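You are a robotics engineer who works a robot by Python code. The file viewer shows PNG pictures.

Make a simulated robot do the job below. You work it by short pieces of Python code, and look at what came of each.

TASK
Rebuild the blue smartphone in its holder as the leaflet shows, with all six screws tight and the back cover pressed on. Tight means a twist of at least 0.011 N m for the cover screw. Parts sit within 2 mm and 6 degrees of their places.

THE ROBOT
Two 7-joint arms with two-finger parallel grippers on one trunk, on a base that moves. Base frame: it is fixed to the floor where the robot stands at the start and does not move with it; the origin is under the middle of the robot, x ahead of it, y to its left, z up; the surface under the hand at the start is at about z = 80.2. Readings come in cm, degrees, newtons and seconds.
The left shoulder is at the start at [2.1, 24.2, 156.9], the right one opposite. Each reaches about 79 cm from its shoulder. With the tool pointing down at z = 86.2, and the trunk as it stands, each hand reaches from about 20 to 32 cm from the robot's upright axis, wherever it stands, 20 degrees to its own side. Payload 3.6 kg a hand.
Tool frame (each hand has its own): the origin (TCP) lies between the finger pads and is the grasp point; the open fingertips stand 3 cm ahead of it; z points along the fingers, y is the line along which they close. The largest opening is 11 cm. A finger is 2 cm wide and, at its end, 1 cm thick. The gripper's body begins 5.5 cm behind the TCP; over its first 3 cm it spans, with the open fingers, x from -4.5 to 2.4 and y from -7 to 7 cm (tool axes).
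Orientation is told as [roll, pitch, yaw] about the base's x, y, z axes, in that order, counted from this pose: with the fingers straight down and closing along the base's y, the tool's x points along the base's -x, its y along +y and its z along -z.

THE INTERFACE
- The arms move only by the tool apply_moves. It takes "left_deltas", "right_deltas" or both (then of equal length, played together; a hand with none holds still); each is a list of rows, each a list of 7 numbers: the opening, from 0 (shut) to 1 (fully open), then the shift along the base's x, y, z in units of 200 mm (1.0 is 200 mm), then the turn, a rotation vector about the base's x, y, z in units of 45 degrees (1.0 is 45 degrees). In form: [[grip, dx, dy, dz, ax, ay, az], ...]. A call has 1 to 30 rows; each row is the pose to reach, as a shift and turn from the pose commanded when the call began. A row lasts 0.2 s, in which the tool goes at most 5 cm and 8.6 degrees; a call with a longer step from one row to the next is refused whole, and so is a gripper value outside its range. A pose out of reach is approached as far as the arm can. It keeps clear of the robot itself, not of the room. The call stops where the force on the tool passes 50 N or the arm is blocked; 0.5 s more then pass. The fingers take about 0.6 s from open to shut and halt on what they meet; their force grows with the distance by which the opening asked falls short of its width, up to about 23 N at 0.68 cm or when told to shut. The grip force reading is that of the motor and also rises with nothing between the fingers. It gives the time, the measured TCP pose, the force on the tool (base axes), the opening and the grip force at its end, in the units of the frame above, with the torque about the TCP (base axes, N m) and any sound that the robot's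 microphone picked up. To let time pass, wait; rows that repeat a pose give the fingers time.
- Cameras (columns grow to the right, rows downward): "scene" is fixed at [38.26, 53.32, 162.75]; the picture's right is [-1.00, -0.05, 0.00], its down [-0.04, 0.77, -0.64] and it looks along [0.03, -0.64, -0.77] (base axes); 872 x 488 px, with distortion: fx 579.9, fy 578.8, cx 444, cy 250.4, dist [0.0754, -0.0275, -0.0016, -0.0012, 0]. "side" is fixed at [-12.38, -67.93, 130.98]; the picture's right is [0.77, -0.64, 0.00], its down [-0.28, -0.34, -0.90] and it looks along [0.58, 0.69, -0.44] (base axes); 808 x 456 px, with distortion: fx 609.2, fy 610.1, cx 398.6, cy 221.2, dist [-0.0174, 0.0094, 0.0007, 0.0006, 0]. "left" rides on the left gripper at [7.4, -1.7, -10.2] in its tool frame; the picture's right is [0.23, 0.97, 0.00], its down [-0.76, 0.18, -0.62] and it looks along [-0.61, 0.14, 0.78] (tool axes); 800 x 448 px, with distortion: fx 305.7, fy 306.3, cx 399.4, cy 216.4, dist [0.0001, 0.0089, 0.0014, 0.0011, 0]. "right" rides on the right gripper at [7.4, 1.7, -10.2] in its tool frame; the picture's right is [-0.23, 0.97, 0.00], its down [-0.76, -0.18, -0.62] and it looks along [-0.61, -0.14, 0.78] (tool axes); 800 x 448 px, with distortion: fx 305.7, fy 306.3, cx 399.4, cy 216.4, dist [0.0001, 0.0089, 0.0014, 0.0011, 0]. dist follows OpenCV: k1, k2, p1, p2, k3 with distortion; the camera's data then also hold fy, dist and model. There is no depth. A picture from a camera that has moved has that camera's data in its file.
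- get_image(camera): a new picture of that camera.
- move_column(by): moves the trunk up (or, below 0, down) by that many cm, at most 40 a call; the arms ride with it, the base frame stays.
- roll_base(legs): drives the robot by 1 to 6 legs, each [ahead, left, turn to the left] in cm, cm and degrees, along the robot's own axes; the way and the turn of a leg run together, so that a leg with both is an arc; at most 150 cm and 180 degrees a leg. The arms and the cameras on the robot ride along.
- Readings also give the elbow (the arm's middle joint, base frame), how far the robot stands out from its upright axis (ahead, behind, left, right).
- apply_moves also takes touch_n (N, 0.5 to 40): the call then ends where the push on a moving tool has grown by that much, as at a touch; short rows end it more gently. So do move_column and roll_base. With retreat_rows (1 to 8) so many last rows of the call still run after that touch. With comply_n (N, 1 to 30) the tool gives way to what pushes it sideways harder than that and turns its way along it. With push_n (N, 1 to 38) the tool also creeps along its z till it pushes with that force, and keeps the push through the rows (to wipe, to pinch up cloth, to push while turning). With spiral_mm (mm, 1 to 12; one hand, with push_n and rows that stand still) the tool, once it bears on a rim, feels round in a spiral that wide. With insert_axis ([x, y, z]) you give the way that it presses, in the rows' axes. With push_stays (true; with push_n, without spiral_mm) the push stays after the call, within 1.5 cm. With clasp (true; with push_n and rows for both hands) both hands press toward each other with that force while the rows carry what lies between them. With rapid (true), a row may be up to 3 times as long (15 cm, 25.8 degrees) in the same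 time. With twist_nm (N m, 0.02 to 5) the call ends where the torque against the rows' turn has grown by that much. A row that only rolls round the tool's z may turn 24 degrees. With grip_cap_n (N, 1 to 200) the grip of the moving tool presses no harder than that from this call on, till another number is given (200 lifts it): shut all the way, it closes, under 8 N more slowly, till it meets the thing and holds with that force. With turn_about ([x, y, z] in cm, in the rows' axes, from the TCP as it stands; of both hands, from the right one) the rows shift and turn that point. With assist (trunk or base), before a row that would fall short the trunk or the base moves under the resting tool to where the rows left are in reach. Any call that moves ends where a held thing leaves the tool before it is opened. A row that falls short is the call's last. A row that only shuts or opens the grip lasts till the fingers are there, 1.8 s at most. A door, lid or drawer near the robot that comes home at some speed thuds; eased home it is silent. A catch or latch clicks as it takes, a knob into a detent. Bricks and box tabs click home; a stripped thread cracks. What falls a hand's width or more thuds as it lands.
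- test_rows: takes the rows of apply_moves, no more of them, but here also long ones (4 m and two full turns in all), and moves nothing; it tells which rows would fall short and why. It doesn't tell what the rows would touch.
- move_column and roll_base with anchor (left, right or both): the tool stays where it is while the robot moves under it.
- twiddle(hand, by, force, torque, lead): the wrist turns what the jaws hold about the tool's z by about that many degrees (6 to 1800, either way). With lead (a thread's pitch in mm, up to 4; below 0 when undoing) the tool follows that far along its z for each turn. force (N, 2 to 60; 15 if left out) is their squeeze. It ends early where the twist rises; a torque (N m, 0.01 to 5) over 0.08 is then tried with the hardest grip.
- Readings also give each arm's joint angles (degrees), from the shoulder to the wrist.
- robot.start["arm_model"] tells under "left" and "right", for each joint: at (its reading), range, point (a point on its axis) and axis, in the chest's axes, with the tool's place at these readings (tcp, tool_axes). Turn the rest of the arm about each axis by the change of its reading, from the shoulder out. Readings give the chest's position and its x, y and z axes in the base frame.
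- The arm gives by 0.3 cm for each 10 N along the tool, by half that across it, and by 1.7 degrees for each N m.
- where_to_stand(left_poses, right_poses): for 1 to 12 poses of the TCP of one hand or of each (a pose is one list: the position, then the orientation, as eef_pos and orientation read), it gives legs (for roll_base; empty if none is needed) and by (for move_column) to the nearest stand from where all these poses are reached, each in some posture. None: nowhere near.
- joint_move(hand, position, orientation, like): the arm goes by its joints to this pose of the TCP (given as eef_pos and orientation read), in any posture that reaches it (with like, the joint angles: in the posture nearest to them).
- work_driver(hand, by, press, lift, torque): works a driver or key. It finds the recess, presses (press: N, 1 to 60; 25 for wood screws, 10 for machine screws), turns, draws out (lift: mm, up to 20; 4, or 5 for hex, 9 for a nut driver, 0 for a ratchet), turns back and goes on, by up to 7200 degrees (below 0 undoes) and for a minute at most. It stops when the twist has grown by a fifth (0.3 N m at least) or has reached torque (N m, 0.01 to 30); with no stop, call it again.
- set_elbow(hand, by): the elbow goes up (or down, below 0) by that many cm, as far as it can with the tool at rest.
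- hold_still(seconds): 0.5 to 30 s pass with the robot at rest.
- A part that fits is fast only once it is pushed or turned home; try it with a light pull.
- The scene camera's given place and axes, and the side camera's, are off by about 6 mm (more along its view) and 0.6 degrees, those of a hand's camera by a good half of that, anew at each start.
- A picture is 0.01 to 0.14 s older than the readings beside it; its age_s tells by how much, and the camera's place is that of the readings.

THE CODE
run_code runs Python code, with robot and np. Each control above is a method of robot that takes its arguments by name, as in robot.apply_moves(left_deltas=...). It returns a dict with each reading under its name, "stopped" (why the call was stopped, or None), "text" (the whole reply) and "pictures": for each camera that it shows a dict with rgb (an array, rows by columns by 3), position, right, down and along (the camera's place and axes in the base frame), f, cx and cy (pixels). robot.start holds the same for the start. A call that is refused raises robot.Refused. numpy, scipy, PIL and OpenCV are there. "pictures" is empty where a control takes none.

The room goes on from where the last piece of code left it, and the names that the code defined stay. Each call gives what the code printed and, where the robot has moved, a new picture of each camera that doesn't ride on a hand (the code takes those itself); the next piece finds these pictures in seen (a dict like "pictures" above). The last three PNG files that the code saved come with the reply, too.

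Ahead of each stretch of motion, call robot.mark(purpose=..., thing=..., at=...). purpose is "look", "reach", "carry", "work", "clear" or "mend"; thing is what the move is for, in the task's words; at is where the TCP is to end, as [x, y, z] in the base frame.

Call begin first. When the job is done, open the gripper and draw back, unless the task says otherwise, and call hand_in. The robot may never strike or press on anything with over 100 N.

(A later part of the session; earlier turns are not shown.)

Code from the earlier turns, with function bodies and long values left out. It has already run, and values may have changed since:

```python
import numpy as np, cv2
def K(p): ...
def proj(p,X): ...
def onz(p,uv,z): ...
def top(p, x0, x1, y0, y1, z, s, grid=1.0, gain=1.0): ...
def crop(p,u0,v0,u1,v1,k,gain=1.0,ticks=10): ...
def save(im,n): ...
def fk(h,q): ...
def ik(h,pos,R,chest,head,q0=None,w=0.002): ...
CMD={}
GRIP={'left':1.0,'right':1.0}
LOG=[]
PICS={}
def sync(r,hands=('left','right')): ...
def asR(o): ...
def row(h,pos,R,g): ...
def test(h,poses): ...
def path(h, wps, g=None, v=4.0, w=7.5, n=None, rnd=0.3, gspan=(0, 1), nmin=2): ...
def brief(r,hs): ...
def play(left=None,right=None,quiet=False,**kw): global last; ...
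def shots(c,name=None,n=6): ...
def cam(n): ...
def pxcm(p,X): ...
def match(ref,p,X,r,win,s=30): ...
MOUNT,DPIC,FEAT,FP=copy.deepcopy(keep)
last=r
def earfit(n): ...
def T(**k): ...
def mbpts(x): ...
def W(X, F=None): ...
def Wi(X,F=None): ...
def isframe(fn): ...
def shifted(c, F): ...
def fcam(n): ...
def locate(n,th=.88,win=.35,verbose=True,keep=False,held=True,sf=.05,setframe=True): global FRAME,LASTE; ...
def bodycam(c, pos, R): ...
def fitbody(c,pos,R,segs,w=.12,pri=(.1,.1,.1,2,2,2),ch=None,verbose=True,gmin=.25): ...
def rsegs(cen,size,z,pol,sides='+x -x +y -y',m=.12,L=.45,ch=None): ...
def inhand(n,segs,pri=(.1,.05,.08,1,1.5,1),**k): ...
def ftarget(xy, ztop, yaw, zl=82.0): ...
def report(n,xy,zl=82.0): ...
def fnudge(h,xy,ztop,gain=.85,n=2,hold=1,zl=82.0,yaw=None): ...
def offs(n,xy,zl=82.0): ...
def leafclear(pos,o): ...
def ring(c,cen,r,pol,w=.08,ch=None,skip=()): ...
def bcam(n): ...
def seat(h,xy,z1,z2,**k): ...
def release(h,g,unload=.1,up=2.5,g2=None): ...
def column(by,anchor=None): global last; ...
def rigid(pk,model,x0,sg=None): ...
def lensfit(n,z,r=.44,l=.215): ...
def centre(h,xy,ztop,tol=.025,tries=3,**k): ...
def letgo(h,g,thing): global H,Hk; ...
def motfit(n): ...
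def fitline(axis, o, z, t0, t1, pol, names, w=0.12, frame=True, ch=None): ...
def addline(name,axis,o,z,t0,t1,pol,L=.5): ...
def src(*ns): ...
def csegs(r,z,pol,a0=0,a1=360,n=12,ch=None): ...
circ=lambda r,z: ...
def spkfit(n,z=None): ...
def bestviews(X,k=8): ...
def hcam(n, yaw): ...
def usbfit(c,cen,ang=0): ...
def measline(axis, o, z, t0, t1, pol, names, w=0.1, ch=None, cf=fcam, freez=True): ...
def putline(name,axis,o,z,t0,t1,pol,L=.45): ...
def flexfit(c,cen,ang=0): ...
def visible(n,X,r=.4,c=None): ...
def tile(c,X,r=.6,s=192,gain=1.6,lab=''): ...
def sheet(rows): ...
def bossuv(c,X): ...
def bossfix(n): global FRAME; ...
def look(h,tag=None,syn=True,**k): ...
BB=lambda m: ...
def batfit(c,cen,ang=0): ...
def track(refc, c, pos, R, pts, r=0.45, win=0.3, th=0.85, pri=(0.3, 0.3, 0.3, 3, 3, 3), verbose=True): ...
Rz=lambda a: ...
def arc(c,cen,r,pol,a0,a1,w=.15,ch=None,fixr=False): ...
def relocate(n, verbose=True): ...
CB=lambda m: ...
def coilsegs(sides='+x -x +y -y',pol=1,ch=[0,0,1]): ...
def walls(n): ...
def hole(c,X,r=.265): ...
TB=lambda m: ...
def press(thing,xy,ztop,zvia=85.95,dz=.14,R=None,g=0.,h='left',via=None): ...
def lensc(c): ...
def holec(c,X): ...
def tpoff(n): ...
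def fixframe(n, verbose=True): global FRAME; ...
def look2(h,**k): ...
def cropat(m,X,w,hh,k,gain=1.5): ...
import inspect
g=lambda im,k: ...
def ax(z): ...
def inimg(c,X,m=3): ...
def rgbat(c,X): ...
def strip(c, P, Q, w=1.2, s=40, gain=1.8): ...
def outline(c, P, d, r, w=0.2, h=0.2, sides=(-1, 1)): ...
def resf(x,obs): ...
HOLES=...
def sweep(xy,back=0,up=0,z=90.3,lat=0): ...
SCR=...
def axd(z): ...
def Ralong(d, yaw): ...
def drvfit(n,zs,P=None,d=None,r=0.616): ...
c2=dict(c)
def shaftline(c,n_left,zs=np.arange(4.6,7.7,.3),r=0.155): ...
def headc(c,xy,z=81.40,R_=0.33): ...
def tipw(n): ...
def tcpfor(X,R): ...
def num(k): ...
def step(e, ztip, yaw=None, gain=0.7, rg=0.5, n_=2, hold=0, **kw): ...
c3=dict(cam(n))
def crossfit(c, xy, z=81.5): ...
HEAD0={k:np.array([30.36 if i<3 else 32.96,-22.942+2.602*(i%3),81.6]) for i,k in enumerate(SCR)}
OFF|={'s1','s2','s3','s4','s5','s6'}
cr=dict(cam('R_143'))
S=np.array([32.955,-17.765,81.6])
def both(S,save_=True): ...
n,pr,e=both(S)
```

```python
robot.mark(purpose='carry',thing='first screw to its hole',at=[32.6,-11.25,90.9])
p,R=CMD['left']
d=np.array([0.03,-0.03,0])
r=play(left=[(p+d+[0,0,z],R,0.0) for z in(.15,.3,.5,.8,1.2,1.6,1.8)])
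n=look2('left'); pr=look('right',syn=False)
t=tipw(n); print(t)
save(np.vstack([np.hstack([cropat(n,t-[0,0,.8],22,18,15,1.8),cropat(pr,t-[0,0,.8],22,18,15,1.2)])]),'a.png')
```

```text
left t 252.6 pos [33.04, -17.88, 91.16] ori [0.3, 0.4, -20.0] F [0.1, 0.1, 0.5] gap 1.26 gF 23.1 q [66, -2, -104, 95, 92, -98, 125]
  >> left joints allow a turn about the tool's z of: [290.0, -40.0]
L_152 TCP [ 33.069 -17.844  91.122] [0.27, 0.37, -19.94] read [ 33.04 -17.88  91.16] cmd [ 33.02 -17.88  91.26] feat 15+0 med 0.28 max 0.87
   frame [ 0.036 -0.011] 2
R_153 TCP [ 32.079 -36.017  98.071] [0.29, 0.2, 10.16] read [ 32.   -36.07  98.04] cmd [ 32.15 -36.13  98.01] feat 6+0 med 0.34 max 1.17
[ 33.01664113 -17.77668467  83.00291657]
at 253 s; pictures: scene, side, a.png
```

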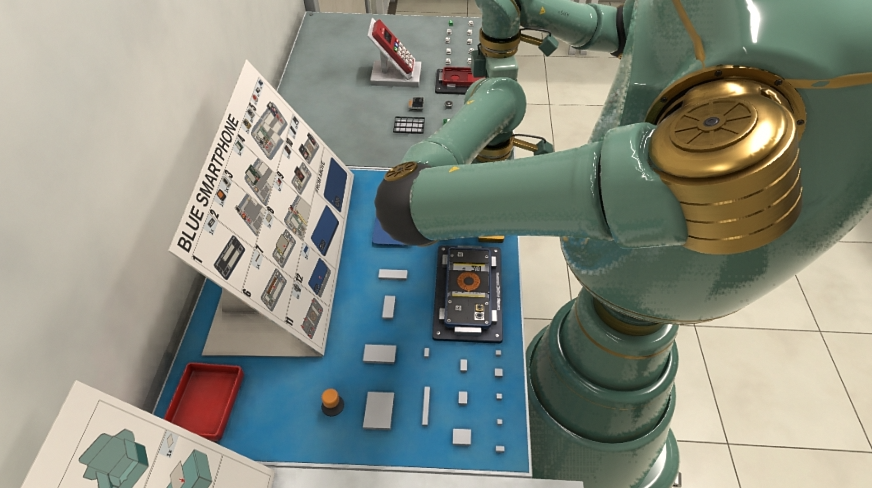

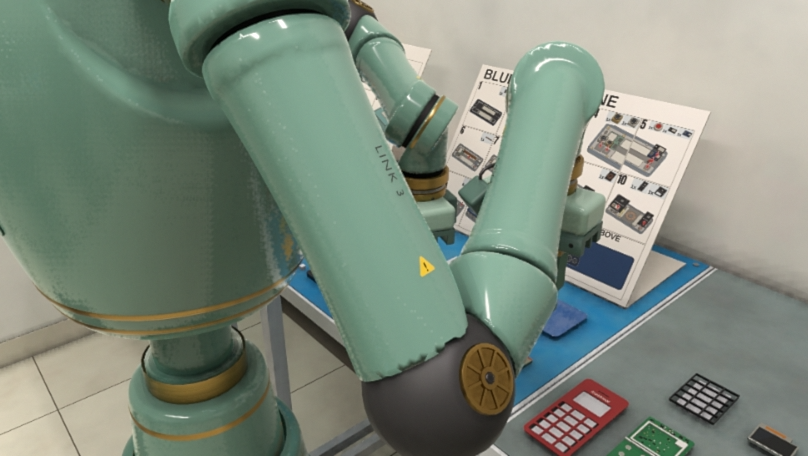

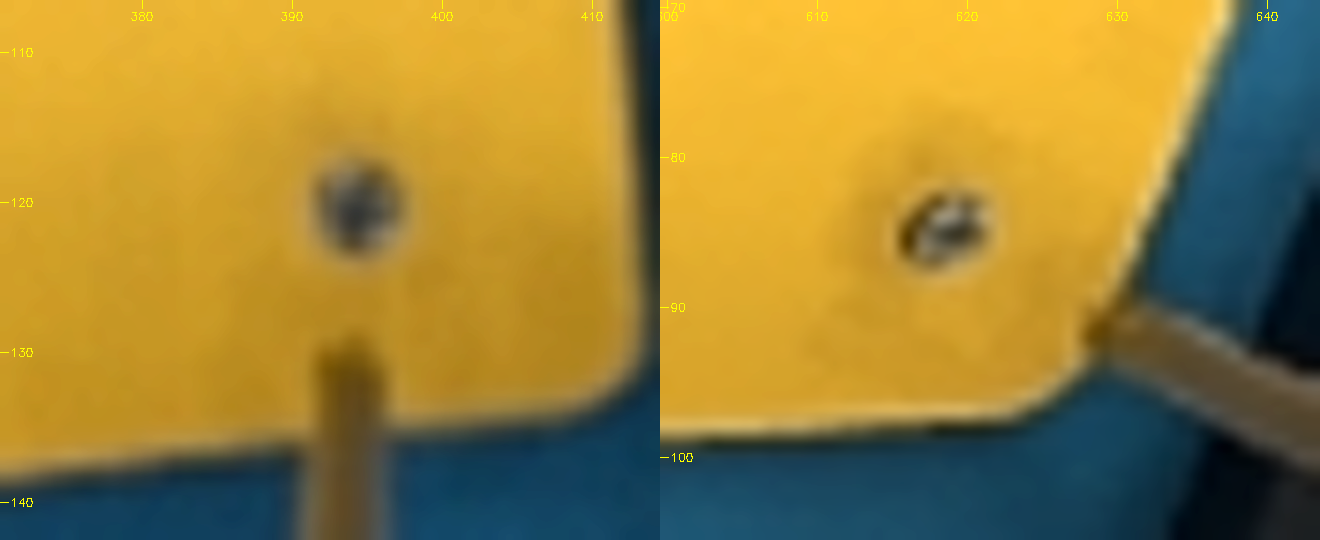

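```python
p_=shots('left','tmp',16); c4=dict(cam(n)); c4['rgb']=p_['rgb']
p_=shots('right','tmp',16); c5=dict(cam(pr)); c5['rgb']=p_['rgb']
def tl(c,X,g): 
    u=np.linspace(.35,-.35,200); U,V=np.meshgrid(u,u,indexing='ij'); P=np.stack([U+X[0],V+X[1],np.full_like(U,X[2])],-1)
    im=rgbat(c,P.reshape(-1,3)).reshape(200,200,3)[...,2]; im=(im-im.min())/(im.max()-im.min())*255
    return np.repeat(im[...,None],3,2).astype(np.uint8)
rw=[[tl(c,HEAD0[k],1) for k in SCR] for c in(c2,c3,c4,cr,c5)]
save(np.vstack([np.hstack(x) for x in rw]),'a.png')
def phase(c,X):
    a=np.radians(np.arange(0,360,5)); out=0
    for r_ in(.1,.12,.14):
        P=X+np.c_[r_*np.cos(a),r_*np.sin(a),0*a]; v=rgbat(c,P)[:,2]; out=out+(-(v-v.mean())*np.exp(4j*a)).mean()
    return round(np.degrees(np.angle(out))/4,1),round(abs(out),1)
for c in(c2,c3,c4,cr,c5): print([phase(c,HEAD0[k]+[-.01,0,0]) for k in SCR])
```

```text
[(np.float64(1.7), np.float64(14.5)), (np.float64(0.0), np.float64(13.2)), (np.float64(-0.1), np.float64(13.4)), (np.float64(2.8), np.float64(8.0)), (np.float64(0.1), np.float64(7.0)), (np.float64(-2.9), np.float64(6.1))]
[(np.float64(0.7), np.float64(13.4)), (np.float64(1.0), np.float64(15.2)), (np.float64(-2.2), np.float64(11.8)), (np.float64(3.4), np.float64(8.1)), (np.float64(3.2), np.float64(5.4)), (np.float64(-5.2), np.float64(8.2))]
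[(np.float64(2.8), np.float64(14.3)), (np.float64(1.3), np.float64(14.4)), (np.float64(-3.7), np.float64(13.4)), (np.float64(-1.6), np.float64(6.0)), (np.float64(-0.4), np.float64(4.8)), (np.float64(-17.3), np.float64(3.9))]
[(np.float64(1.6), np.float64(30.6)), (np.float64(4.1), np.float64(30.5)), (np.float64(-1.4), np.float64(31.8)), (np.float64(-4.0), np.float64(32.2)), (np.float64(3.0), np.float64(18.8)), (np.float64(2.2), np.float64(10.7))]
[(np.float64(1.3), np.float64(23.4)), (np.float64(9.0), np.float64(15.3)), (np.float64(0.1), np.float64(30.7)), (np.float64(-3.9), np.float64(27.5)), (np.float64(3.0), np.float64(12.1)), (np.float64(-12.5), np.float64(12.5))]
at 253 s; pictures: a.png
```

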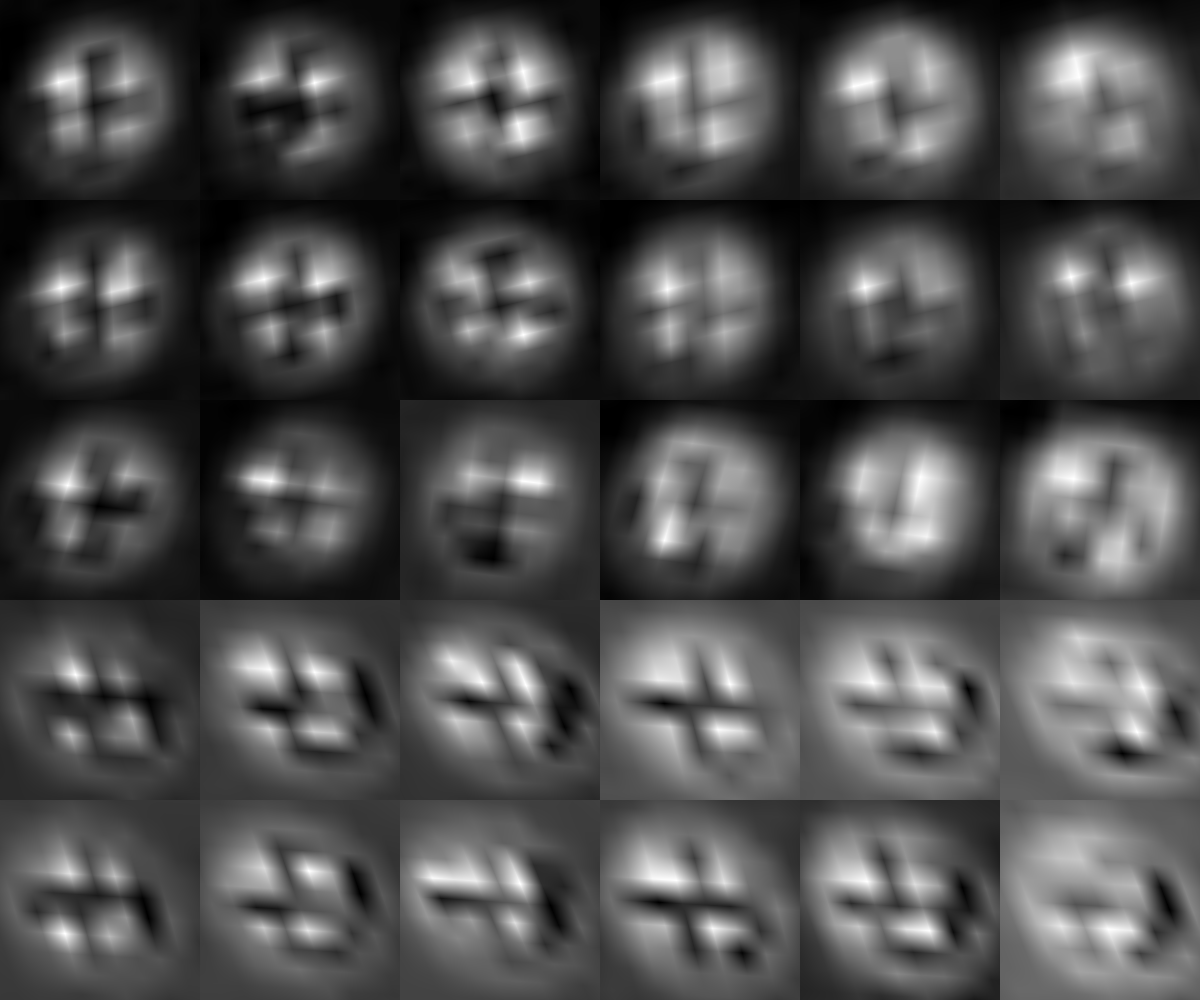

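```python
print([k for k in PICS if not k.startswith(('L_','R_'))])
save(np.clip(PICS['Leaf1']['rgb']*1.0,0,255).astype(np.uint8),'a.png')
save(np.hstack([crop(PICS['0side'],430,165,490,225,12,1.0,0),crop(PICS['S7'],265,275,335,335,12,1.0,0)]),'b.png')
print(robot.start['arm_model']['right'])
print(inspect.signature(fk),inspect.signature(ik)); print(src('fk') or '',src('ik') or '')
```

```text
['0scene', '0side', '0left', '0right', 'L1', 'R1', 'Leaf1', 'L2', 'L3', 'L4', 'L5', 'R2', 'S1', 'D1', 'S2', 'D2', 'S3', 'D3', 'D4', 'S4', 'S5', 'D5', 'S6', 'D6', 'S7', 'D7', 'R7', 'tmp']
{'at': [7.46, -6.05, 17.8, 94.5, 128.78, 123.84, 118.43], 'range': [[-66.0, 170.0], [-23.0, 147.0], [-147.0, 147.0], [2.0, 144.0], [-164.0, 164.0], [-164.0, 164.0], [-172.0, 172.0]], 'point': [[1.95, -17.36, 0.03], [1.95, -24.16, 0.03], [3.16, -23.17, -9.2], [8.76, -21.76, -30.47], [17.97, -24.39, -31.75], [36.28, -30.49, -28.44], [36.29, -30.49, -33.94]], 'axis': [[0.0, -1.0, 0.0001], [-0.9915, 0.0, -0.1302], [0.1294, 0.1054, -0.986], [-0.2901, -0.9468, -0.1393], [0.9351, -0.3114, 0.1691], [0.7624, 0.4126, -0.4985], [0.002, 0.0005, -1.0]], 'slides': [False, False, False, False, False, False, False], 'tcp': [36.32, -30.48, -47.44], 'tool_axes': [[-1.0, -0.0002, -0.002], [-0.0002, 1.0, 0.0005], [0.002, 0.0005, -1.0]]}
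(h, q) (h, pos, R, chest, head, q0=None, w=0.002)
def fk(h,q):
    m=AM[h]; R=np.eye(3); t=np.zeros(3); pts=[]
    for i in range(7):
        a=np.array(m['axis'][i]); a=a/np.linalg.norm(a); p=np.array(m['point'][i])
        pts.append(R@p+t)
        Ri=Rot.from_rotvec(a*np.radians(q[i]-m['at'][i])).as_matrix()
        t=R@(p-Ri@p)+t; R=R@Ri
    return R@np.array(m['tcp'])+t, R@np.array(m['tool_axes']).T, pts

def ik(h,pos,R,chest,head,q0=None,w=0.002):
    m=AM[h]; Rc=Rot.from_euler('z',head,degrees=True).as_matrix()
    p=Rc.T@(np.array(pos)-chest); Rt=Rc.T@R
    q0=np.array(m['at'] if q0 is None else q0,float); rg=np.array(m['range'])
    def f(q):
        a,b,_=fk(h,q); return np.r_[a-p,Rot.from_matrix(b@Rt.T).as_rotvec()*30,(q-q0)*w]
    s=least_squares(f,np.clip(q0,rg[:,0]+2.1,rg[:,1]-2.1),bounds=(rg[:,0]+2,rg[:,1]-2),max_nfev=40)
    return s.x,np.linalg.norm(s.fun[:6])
at 253 s; pictures: a.png, b.png
```

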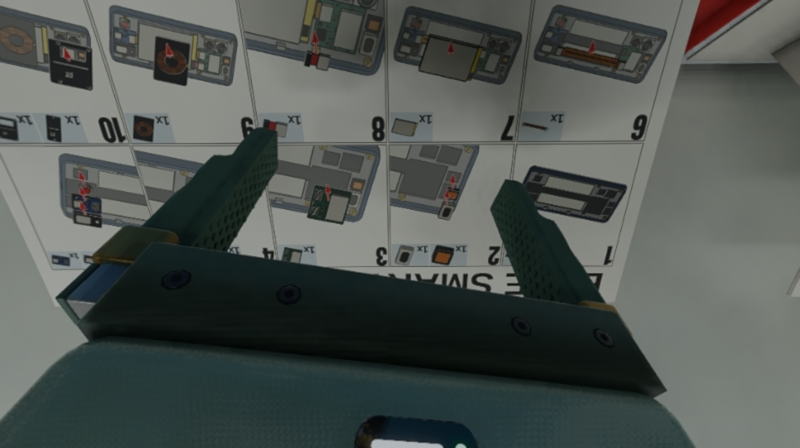

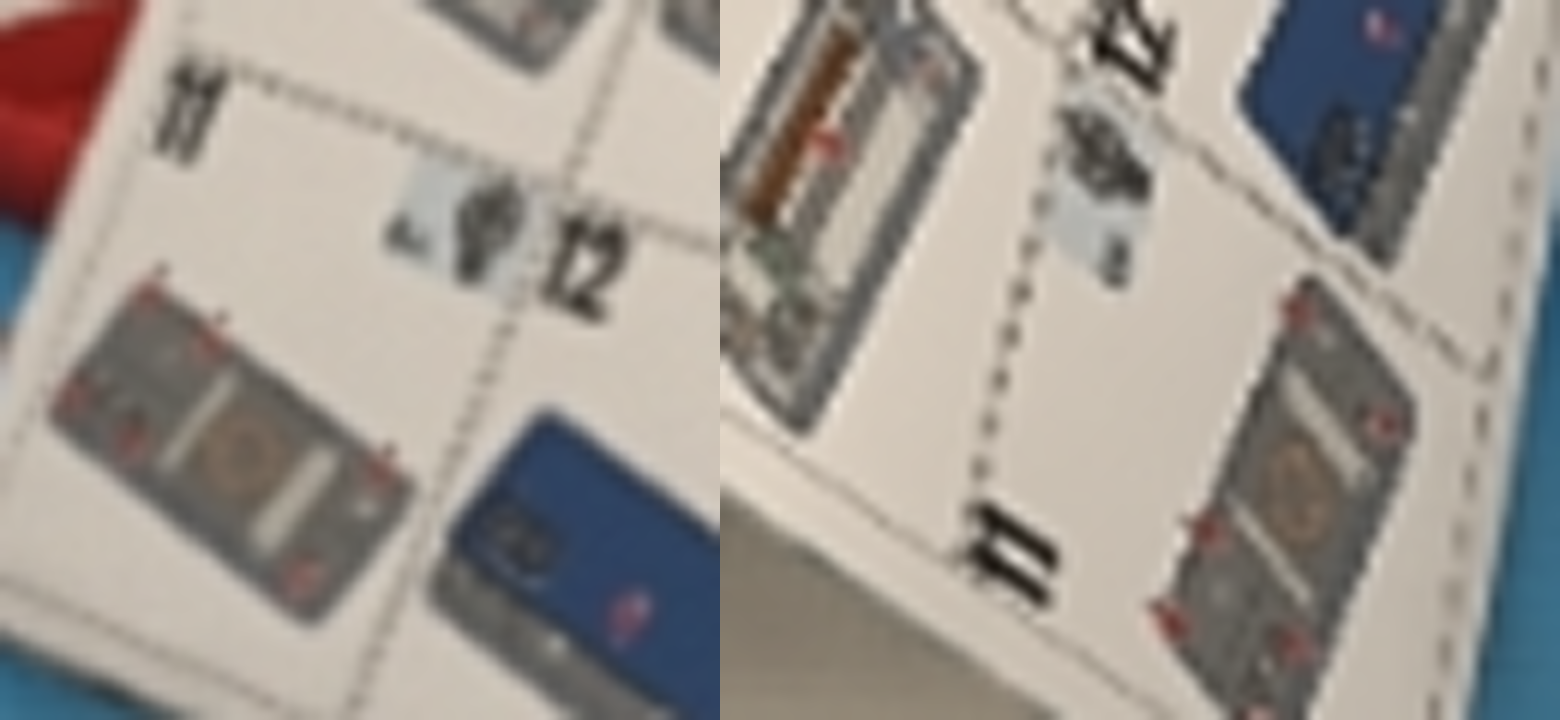

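```python
def test2(L=None,Rr=None):
    N=max(len(L or []),len(Rr or [])); a={}
    for h,ps in(('left',L),('right',Rr)):
        if ps: ps=list(ps)+[ps[-1]]*(N-len(ps)); a[h+'_deltas']=[row(h,p,o,GRIP[h]) for p,o in ps]
    return robot.test_rows(**a)['text']
PARK=([39,21,96.],-20)
print(test2([PARK]))
for nm,tgt in [('s1',[30.36,-22.94,84.5]),('s6',[32.96,-17.74,84.5])]+[(k,[v[0],v[1],85.8]) for k,v in HOLES.items()]:
    Rr=[([32.1,-36,98],10),([32,-27,92],60),([33,-20,88],120),(np.add(tgt,[0,0,2]),180),(tgt,185)]
    print(nm,test2([PARK],Rr)[:330])
```

```text
every row is in reach
s1 every row is in reach
s6 every row is in reach
h1 right hand would fall short: row 4, 5 (row 4: the arm would meet the robot's body; short by 1.1 cm and 3.0 degrees; the last pose is in reach with the trunk moved by -30.0 cm; with assist the robot looks for a place from which the rows are in reach)
h2 every row is in reach
h3 every row is in reach
h4 every row is in reach
h5 every row is in reach
h6 every row is in reach
at 253 s; pictures: scene, side
```

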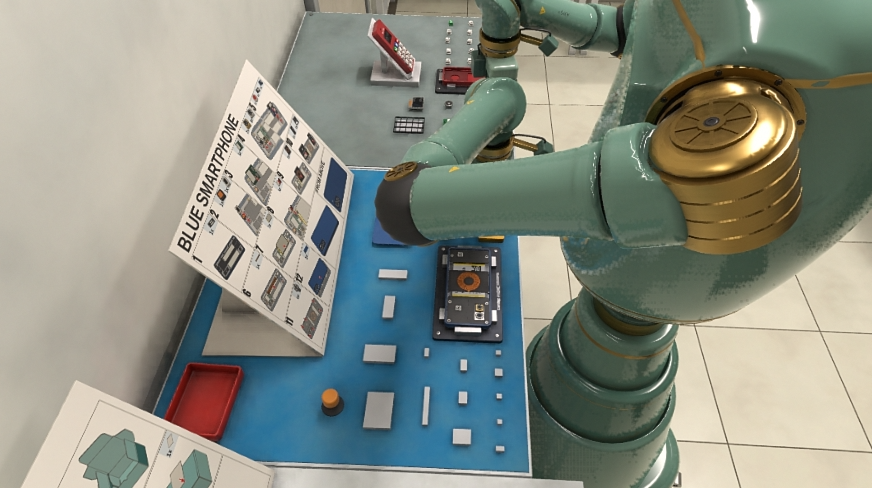

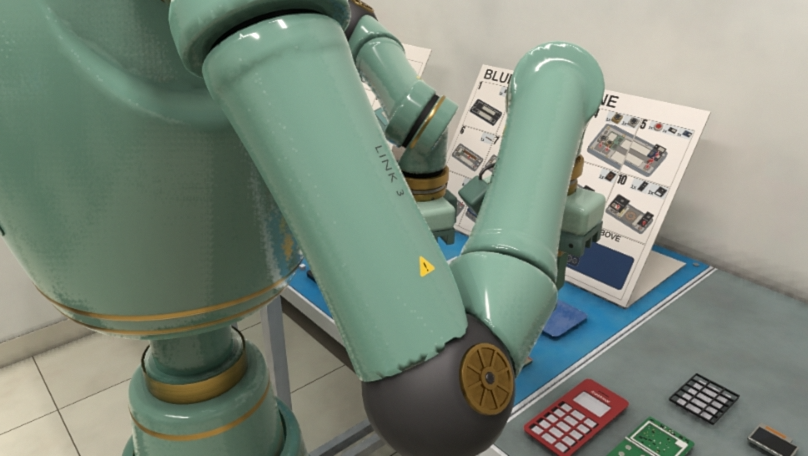

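```python
B0=np.array([7.84,-4.17,0])
def emu(p,turn=0,dx=0,dy=0,up=0):
    return B0+Rz(-turn)@(np.array(p,float)-B0-[dx,dy,up])
def short(t):
    return 'ok' if t.startswith('every') else t[:150].replace('would fall short','')
for opt in [dict(turn=4),dict(turn=7),dict(dy=3),dict(turn=4,dy=2)]:
    tr=opt.get('turn',0); print('==',opt)
    for nm,tgt in [('s1',[30.36,-22.94,84.5]),('h1',[38.8,2.586,85.8]),('h2',[32.6,2.586,85.8])]:
        t=emu(tgt,**opt)
        Rr=[([32.1,-36,98],10),([32,-27,92],60),([33,-20,88],120),(t+[0,0,2],180),(t,185),(t,120),(t,70)]
        print(' R',nm,short(test2([PARK],Rr)))
    for nm,tgt in [('stand',[40.3,-19.2,88.5]),('stand',[40.3,-19.2,95]),('h5',[38.8,-11.24,90.6]),('h6',[32.6,-11.24,90.6]),('h2',[32.6,2.586,90.6])]:
        t=emu(tgt,**opt)
        print(' L',nm,short(test('left',[(t,y) for y in (-15,15,-15,-45,-75,-105,-135,-165,-179)])))
```

```text
== {'turn': 4}
 R s1 ok
 R h1 ok
 R h2 ok
 L stand ok
 L stand ok
 L h5 ok
 L h6 ok
 L h2 ok
== {'turn': 7}
 R s1 ok
 R h1 ok
 R h2 ok
 L stand ok
 L stand ok
 L h5 ok
 L h6 ok
 L h2 ok
== {'dy': 3}
 R s1 ok
 R h1 ok
 R h2 ok
 L stand ok
 L stand ok
 L h5 ok
 L h6 ok
 L h2 ok
== {'turn': 4, 'dy': 2}
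 R s1 ok
 R h1 ok
 R h2 ok
 L stand ok
 L stand ok
 L h5 ok
 L h6 ok
 L h2 ok
at 253 s; pictures: scene, side
```

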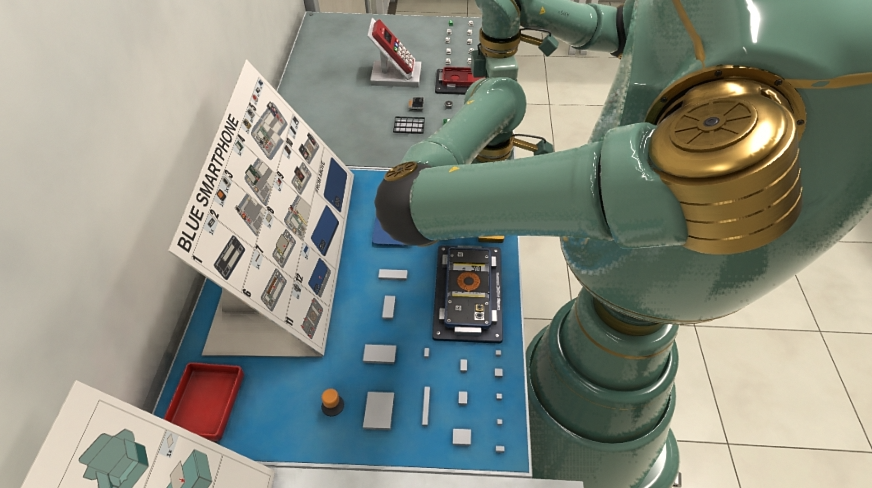

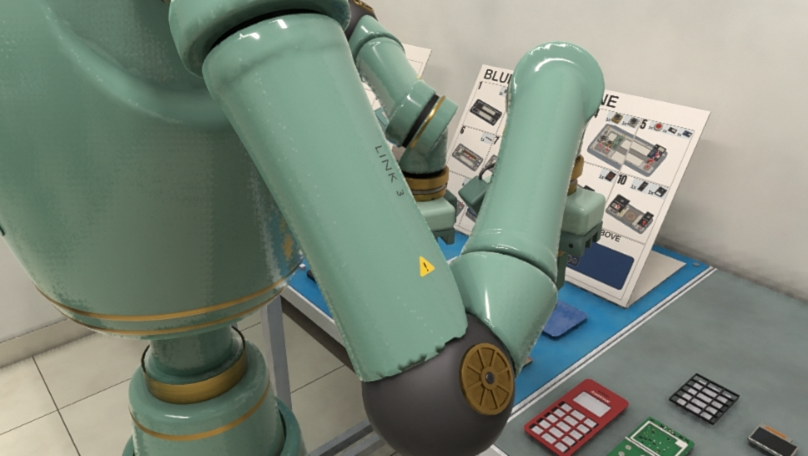

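```python
CMD['right']=(np.array([32.08,-36.02,98.07]),asR([0.29,0.2,10.17]))
pl=emu([38,21,95.],turn=7); prr=emu([32.6,-19.5,88.5],turn=7); print(pl,prr)
pL=path('left',[([33.3,-15.5,94.3],-20),(pl,-20)],v=3.6)
a0=np.array(CMD['right'][0]); wp=[(a0+(prr-a0)*f,10+(308-10)*f) for f in(.25,.5,.75,1)]
pR=path('right',wp,g=0.1,w=16,rnd=0.0)
print(len(pL),len(pR))
N=max(len(pL),len(pR))
args={h+'_deltas':[row(h,*x) for x in (p+[p[-1]]*(N-len(p)))] for h,p in(('left',pL),('right',pR))}
print(robot.test_rows(**args)['text'])
```

```text
[40.84264331 17.13680724 95.        ] [ 30.54718568 -22.40321745  88.5       ]
13 22
right hand would fall short: row 13, 14, 15, 16, 17, 18, 19, 20, 21, 22 (row 13: joint 6, 7 at its end (1 is at the shoulder); short by 0.3 cm and 121.0 degrees; the last pose is in reach with the trunk moved by 25.0 cm; with assist the robot looks for a place from which the rows are in reach)
at 253 s; pictures: scene, side
```

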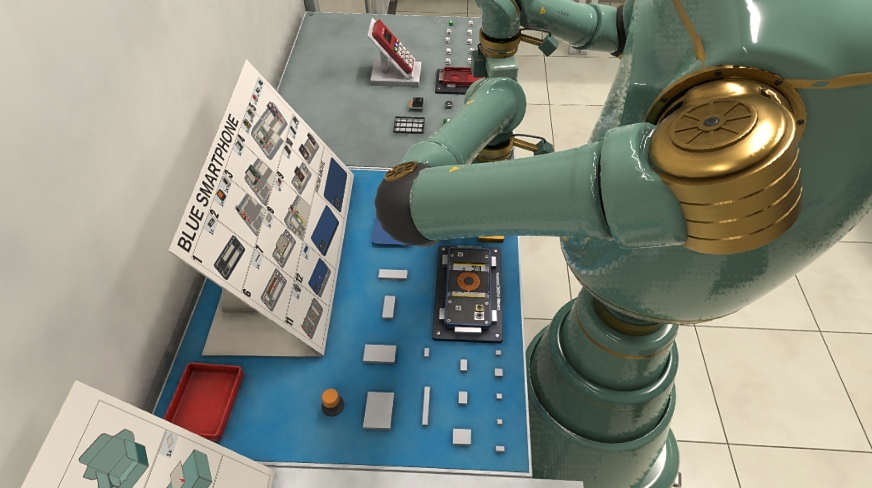

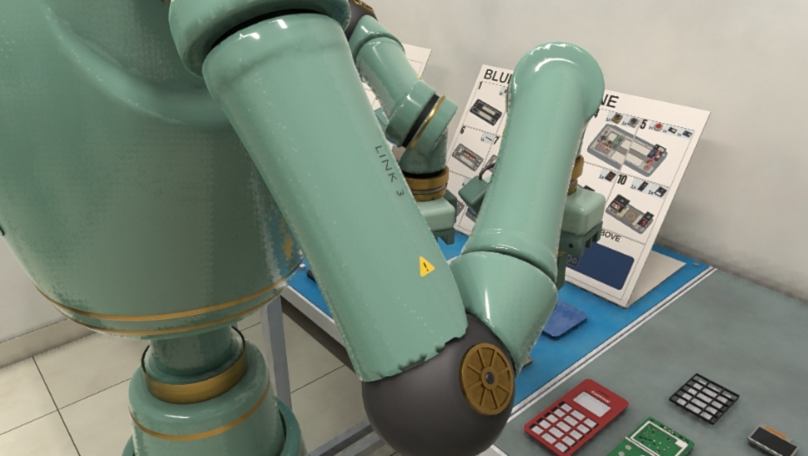

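```python
def rowsof(h,p):
    out=[]; prev=np.zeros(3)
    for x in p:
        r_=list(row(h,*x)); v=np.array(r_[4:])*45; a=np.linalg.norm(v)
        if a>1e-6:
            v=min([v*(1+k*360/a) for k in(-1,0,1)],key=lambda u:np.linalg.norm(u-prev))
        prev=v; out.append([float(a_) for a_ in r_[:4]]+(v/45).tolist())
    return out
def play(left=None,right=None,quiet=False,dry=False,**kw):
    global last
    pl={h:list(p) for h,p in (('left',left),('right',right)) if p}
    N=max(len(p) for p in pl.values())
    for h in pl: pl[h]+= [pl[h][-1]]*(N-len(pl[h]))
    for i0 in range(0,N,30):
        args={h+'_deltas':rowsof(h,p[i0:i0+30]) for h,p in pl.items()}
        if dry: return robot.test_rows(**args)['text']
        r=robot.apply_moves(**args,**kw); last=r; LOG.append((args,kw,r['text']))
        for h,p in pl.items():
            e=p[i0:i0+30][-1]; GRIP[h]=e[2]; CMD[h]=(np.array(e[0]),e[1])
        if r['stopped'] or 'out of reach' in r['text'] or 'push_n' in kw or 'comply_n' in kw:
            sync(r,pl.keys()); break
    if not quiet: brief(r,pl.keys())
    return r
print(np.round(rowsof('right',pR),2))
print(play(left=pL,right=pR,dry=True))
```

```text
[[ 0.1  -0.    0.01 -0.   -0.   -0.    0.05]
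 [ 0.1  -0.    0.02 -0.02 -0.   -0.    0.21]
 [ 0.1  -0.01  0.05 -0.03 -0.   -0.    0.47]
 [ 0.1  -0.01  0.08 -0.06 -0.   -0.    0.82]
 [ 0.1  -0.01  0.12 -0.09 -0.   -0.01  1.18]
 [ 0.1  -0.02  0.16 -0.11 -0.   -0.01  1.53]
 [ 0.1  -0.02  0.19 -0.14 -0.   -0.01  1.89]
 [ 0.1  -0.03  0.23 -0.16  0.   -0.01  2.24]
 [ 0.1  -0.03  0.27 -0.19  0.   -0.01  2.6 ]
 [ 0.1  -0.03  0.3  -0.21  0.   -0.01  2.95]
 [ 0.1  -0.04  0.34 -0.24  0.01 -0.01  3.31]
 [ 0.1  -0.04  0.38 -0.27  0.01 -0.01  3.66]
 [ 0.1  -0.05  0.41 -0.29  0.01 -0.01  4.02]
 [ 0.1  -0.05  0.45 -0.32  0.01 -0.01  4.38]
 [ 0.1  -0.05  0.49 -0.34  0.01 -0.01  4.73]
 [ 0.1  -0.06  0.52 -0.37  0.02 -0.01  5.09]
 [ 0.1  -0.06  0.56 -0.39  0.02 -0.    5.44]
 [ 0.1  -0.07  0.6  -0.42  0.02 -0.    5.8 ]
 [ 0.1  -0.07  0.63 -0.44  0.03  0.    6.15]
 [ 0.1  -0.07  0.66 -0.46  0.03  0.01  6.41]
 [ 0.1  -0.08  0.68 -0.47  0.04  0.01  6.57]
 [ 0.1  -0.08  0.68 -0.48  0.04  0.01  6.62]]
every row is in reach
at 253 s; pictures: scene, side
```

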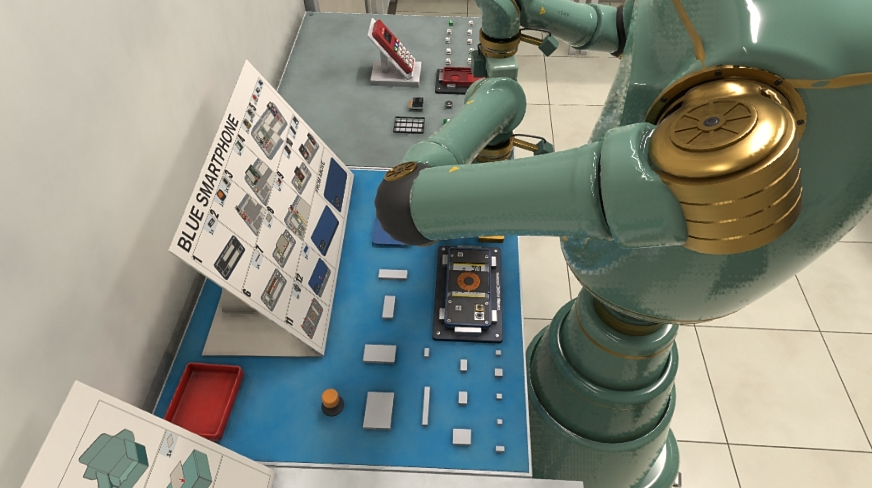

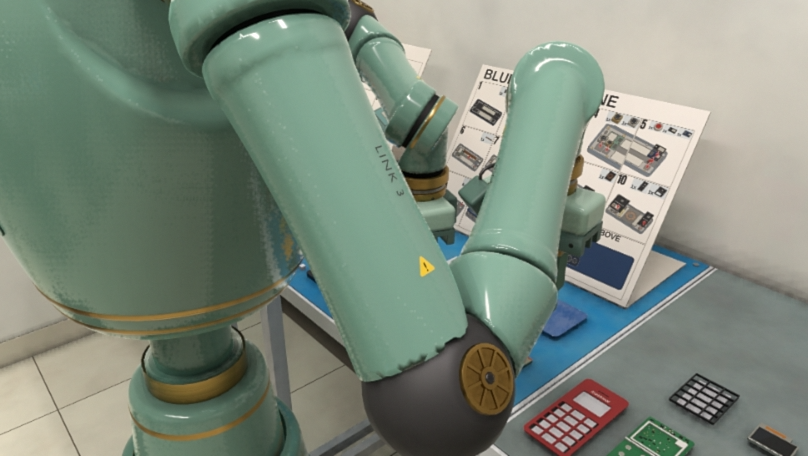

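```python
robot.mark(purpose='reach',thing='first screw, with the right hand',at=[32.96,-17.77,84.5])
r=play(left=pL,right=pR,rapid=True)
if not r['stopped']:
    r=robot.roll_base(legs=[[0,0,7]]); last=r; sync(r); print(r['text'])
    n=look2('right')
    save(PICS[n]['rgb'],'a.png')
```

```text
left t 257.6 pos [40.83, 17.06, 95.15] ori [-0.3, 0.1, -19.8] F [-0.5, 0.3, -0.5] gap 1.26 gF 23.3 q [70, 69, -103, 133, 84, -85, 87]
  right t 257.6 pos [30.53, -22.46, 88.43] ori [-0.3, 0.2, -52.4] F [0.1, 0.3, 0.1] gap 1.14 gF 0.0 q [10, 26, -48, 122, 152, 135, -135]
  >> left joints allow a turn about the tool's z of: [260.0, -80.0]
  >> right joints allow a turn about the tool's z of: [120.0, -50.0]
time_s: 258.6
left_eef_pos: [37.95, 20.85, 95.26]
left_orientation: [-0.2, 0.2, -12.8]
left_force: [-0.6, 1.4, 0.5]
left_ft_torque: [0.05, -0.01, -0.01]
left_finger_gap: 1.26
left_grip_force: 23.4
left_joint angles: [70.4, 69.2, -103.1, 133.2, 83.6, -84.7, 86.9]
left_elbow: [28.8, 46.25, 124.71]
right_eef_pos: [32.77, -19.55, 88.42]
right_orientation: [-0.3, 0.1, -45.3]
right_force: [-0.5, 0.1, -0.6]
right_ft_torque: [0.0, -0.01, -0.03]
right_finger_gap: 1.14
right_grip_force: 0.1
right_joint angles: [9.8, 25.6, -47.5, 122.5, 152.3, 135.3, -134.7]
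right_elbow: [13.58, -40.71, 101.91]
trunk travel left (down, up): [-42.2, 34.1]
robot x, y, heading: [7.6, -4.51, -4.9]
stands out: [33.4, 30.7, 58.9, 43.0]
chest position: [9.86, -4.51, 130.7]
chest axes: [[0.9942, -0.0882, -0.0612], [0.0884, 0.9961, 0.0003], [0.0609, -0.0057, 0.9981]]
R_154 TCP [ 32.638 -19.501  88.38 ] [-0.25, 0.13, -45.29] read [ 32.77 -19.55  88.42] cmd [ 32.77 -19.55  88.42] feat 3+0 med 0.32 max 0.61
   frame [ 0.035 -0.005] 0
at 259 s; pictures: scene, side, a.png
```

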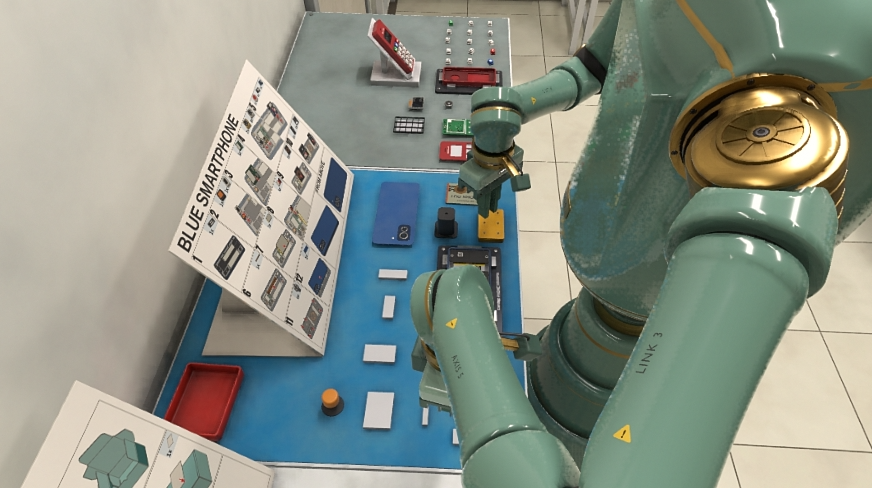

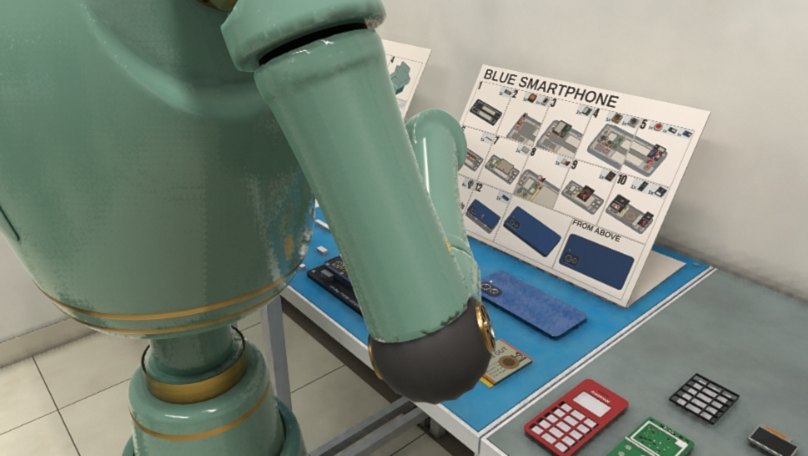

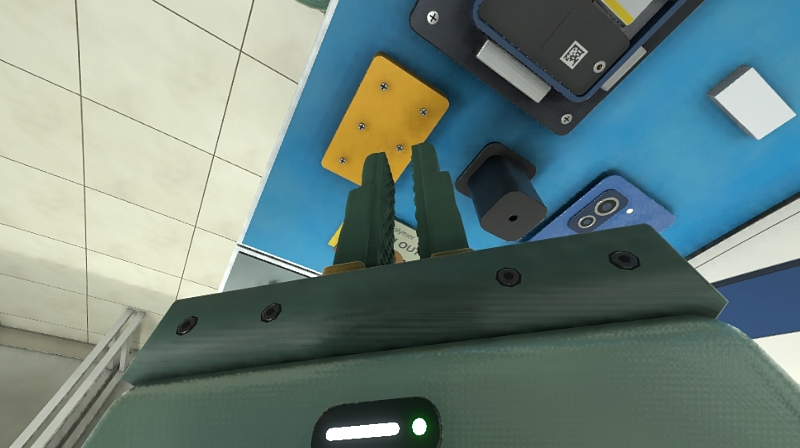

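```python
p,R=CMD['right']
print(play(right=[(p,Rz(-a)@R,0.1) for a in range(20,301,20)],dry=True))
for f in('isframe','addfeat','match','handmask','heldbox','eefprior','hole','ring','arc','fixframe','patch','W','shifted'): print(src(f) or '')
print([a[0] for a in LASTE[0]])
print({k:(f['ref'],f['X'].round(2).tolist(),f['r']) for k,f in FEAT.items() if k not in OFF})
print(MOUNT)
```

```text
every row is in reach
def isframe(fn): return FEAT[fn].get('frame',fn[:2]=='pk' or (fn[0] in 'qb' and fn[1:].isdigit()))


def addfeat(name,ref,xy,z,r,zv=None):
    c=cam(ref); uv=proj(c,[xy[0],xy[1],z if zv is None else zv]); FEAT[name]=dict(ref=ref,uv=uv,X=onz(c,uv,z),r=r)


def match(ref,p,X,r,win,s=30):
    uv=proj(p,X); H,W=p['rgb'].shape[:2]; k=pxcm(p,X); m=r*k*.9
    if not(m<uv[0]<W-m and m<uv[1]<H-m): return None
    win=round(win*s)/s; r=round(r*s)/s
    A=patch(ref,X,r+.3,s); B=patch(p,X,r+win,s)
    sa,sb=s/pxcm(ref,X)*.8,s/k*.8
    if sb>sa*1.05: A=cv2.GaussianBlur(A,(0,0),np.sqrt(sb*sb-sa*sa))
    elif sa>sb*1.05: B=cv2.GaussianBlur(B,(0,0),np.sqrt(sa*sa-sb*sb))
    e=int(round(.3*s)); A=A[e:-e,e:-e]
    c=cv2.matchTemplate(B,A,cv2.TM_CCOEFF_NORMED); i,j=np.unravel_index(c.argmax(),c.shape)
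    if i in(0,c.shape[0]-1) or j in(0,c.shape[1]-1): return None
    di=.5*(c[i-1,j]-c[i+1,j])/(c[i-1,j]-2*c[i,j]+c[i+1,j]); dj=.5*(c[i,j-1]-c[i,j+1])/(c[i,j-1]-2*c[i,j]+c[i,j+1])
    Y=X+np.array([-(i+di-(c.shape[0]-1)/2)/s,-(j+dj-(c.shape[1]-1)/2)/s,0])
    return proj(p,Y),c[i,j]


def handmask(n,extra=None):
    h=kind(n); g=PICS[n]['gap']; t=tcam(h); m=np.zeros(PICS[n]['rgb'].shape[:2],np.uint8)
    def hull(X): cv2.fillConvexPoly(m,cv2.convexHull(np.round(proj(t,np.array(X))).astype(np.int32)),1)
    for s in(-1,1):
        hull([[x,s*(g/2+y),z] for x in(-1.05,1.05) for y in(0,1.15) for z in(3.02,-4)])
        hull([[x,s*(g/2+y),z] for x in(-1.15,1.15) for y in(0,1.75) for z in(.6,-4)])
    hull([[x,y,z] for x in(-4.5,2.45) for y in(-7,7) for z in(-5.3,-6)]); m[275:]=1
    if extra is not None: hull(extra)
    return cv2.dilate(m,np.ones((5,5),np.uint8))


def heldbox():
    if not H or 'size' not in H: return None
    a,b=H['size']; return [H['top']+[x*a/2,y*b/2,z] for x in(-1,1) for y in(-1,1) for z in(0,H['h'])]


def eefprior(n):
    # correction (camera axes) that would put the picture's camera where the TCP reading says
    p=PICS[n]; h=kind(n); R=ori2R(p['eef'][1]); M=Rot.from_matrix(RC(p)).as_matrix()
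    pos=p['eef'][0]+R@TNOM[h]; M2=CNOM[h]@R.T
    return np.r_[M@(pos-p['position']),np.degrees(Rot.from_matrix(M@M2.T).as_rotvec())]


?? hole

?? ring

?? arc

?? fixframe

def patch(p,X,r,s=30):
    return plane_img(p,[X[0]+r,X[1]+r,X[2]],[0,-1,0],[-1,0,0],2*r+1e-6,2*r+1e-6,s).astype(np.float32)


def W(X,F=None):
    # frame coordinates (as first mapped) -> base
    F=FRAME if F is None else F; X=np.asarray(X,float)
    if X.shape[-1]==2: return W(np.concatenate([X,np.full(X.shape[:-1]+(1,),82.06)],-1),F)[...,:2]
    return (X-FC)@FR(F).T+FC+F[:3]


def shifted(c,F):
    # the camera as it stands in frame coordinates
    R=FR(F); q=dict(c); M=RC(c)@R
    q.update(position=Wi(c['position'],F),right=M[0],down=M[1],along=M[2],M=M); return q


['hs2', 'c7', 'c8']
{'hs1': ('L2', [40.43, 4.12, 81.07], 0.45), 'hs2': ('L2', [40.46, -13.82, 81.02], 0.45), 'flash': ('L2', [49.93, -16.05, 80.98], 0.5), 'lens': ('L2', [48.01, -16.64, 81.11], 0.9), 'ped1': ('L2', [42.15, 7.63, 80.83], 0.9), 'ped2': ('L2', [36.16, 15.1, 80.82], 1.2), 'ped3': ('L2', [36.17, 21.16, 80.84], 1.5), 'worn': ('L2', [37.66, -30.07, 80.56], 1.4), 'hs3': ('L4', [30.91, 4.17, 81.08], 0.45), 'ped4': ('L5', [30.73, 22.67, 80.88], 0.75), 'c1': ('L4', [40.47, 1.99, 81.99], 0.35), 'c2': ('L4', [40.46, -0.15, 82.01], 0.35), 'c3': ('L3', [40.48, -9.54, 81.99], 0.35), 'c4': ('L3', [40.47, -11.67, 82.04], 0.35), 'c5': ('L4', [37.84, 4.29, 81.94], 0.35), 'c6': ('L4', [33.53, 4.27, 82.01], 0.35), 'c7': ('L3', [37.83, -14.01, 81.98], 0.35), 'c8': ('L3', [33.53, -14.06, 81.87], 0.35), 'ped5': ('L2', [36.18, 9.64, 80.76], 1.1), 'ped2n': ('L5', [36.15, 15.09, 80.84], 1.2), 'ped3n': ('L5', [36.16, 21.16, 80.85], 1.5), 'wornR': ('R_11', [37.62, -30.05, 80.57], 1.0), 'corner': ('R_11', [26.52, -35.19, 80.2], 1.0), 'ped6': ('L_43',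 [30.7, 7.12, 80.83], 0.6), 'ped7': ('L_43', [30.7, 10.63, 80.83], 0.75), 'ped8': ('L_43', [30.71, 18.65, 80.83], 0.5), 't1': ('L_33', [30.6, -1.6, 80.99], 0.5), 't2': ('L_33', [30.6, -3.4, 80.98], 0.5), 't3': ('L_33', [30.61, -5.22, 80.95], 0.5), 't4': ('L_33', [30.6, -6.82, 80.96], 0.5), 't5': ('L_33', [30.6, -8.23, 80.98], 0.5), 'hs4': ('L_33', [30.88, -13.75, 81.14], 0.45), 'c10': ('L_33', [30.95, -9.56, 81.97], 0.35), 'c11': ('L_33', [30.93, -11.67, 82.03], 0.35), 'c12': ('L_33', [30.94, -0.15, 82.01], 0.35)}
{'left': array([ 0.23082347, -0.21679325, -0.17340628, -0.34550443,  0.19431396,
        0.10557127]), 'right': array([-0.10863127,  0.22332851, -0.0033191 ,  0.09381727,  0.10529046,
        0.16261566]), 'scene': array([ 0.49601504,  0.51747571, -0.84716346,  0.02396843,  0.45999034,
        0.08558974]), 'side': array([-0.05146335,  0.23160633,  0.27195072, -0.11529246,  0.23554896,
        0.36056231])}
at 259 s; pictures: scene, side
```

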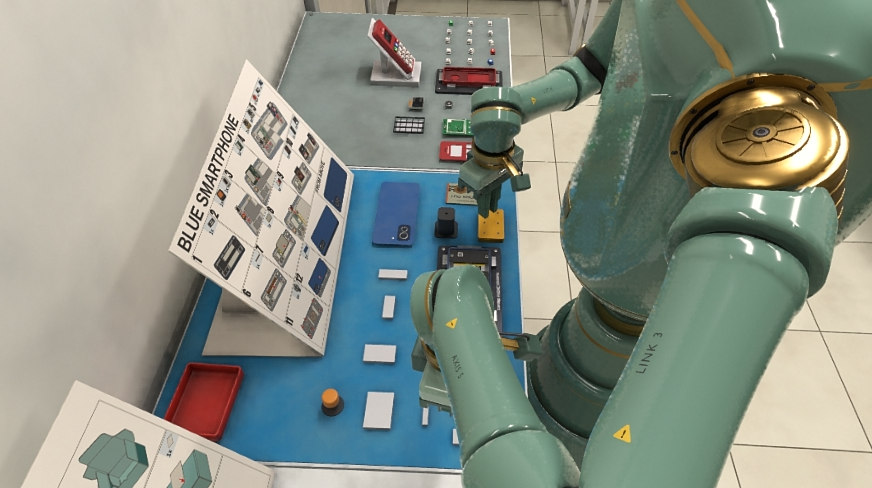

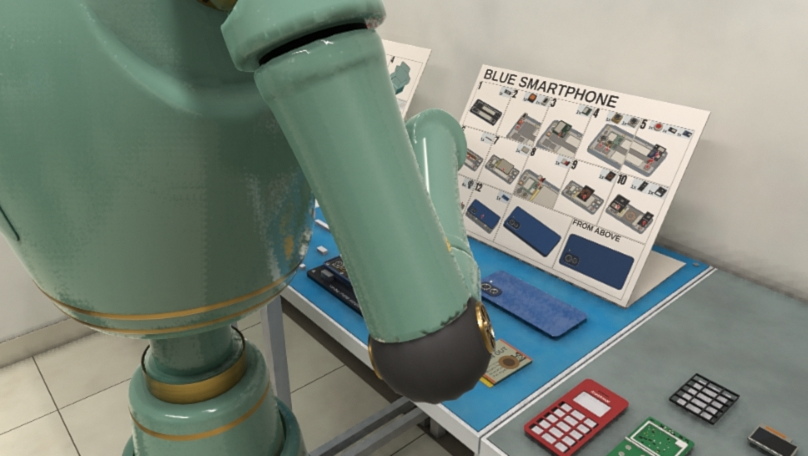

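```python
n='R_154'; c=cam(n)
for fn,f in FEAT.items():
    if fn in OFF: continue
    ref=cam(f['ref']); X=onz(ref,f['uv'],f['X'][2])
    if inimg(c,X[None],5):
        m=match(ref,c,X,f['r'],.35); print(fn,round(pxcm(c,X)),None if m is None else (round(float(m[1]),2),(m[0]-proj(c,f['X'])).round(2)))
print([(k,(crossfit(c,HEAD0[k][:2],81.6)[0]-HEAD0[k])[:2].round(2).tolist(),round(float(crossfit(c,HEAD0[k][:2],81.6)[1]),2)) for k in SCR])
ims=[top(fcam(b),30,41.5,-14.5,5,82.43,45,gain=1.8) for b in('L_128','L_127')]
save(np.vstack(ims),'a.png')
print(hole(fcam('L_128'),np.r_[HOLES['h6'],82.43]))
```

```text
hs2 17 (0.97, array([0.02, 0.21]))
flash 12 (0.98, array([-0.37, -0.45]))
lens 13 (0.96, array([-0.46, -0.33]))
worn 10 None
c3 22 (0.87, array([-1.7 ,  0.03]))
c4 20 (0.85, array([-1.82, -0.42]))
c7 19 (0.93, array([-0.27,  0.55]))
c8 21 (0.96, array([ 0.32, -0.01]))
wornR 10 (0.38, array([-0.54, -1.73]))
corner 10 None
hs4 23 (0.86, array([0.02, 0.52]))
[('s1', [-0.01, 0.03], 0.86), ('s2', [-0.01, 0.02], 0.85), ('s3', [-0.01, 0.01], 0.87), ('s4', [-0.03, 0.08], 0.44), ('s5', [-0.03, 0.02], 0.83), ('s6', [-0.02, -0.01], 0.72)]
(array([ 32.55908145, -11.21883198,  82.43      ]), np.float64(0.26731764843871997), np.float64(0.010126189145559225))
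at 259 s; pictures: a.png
```

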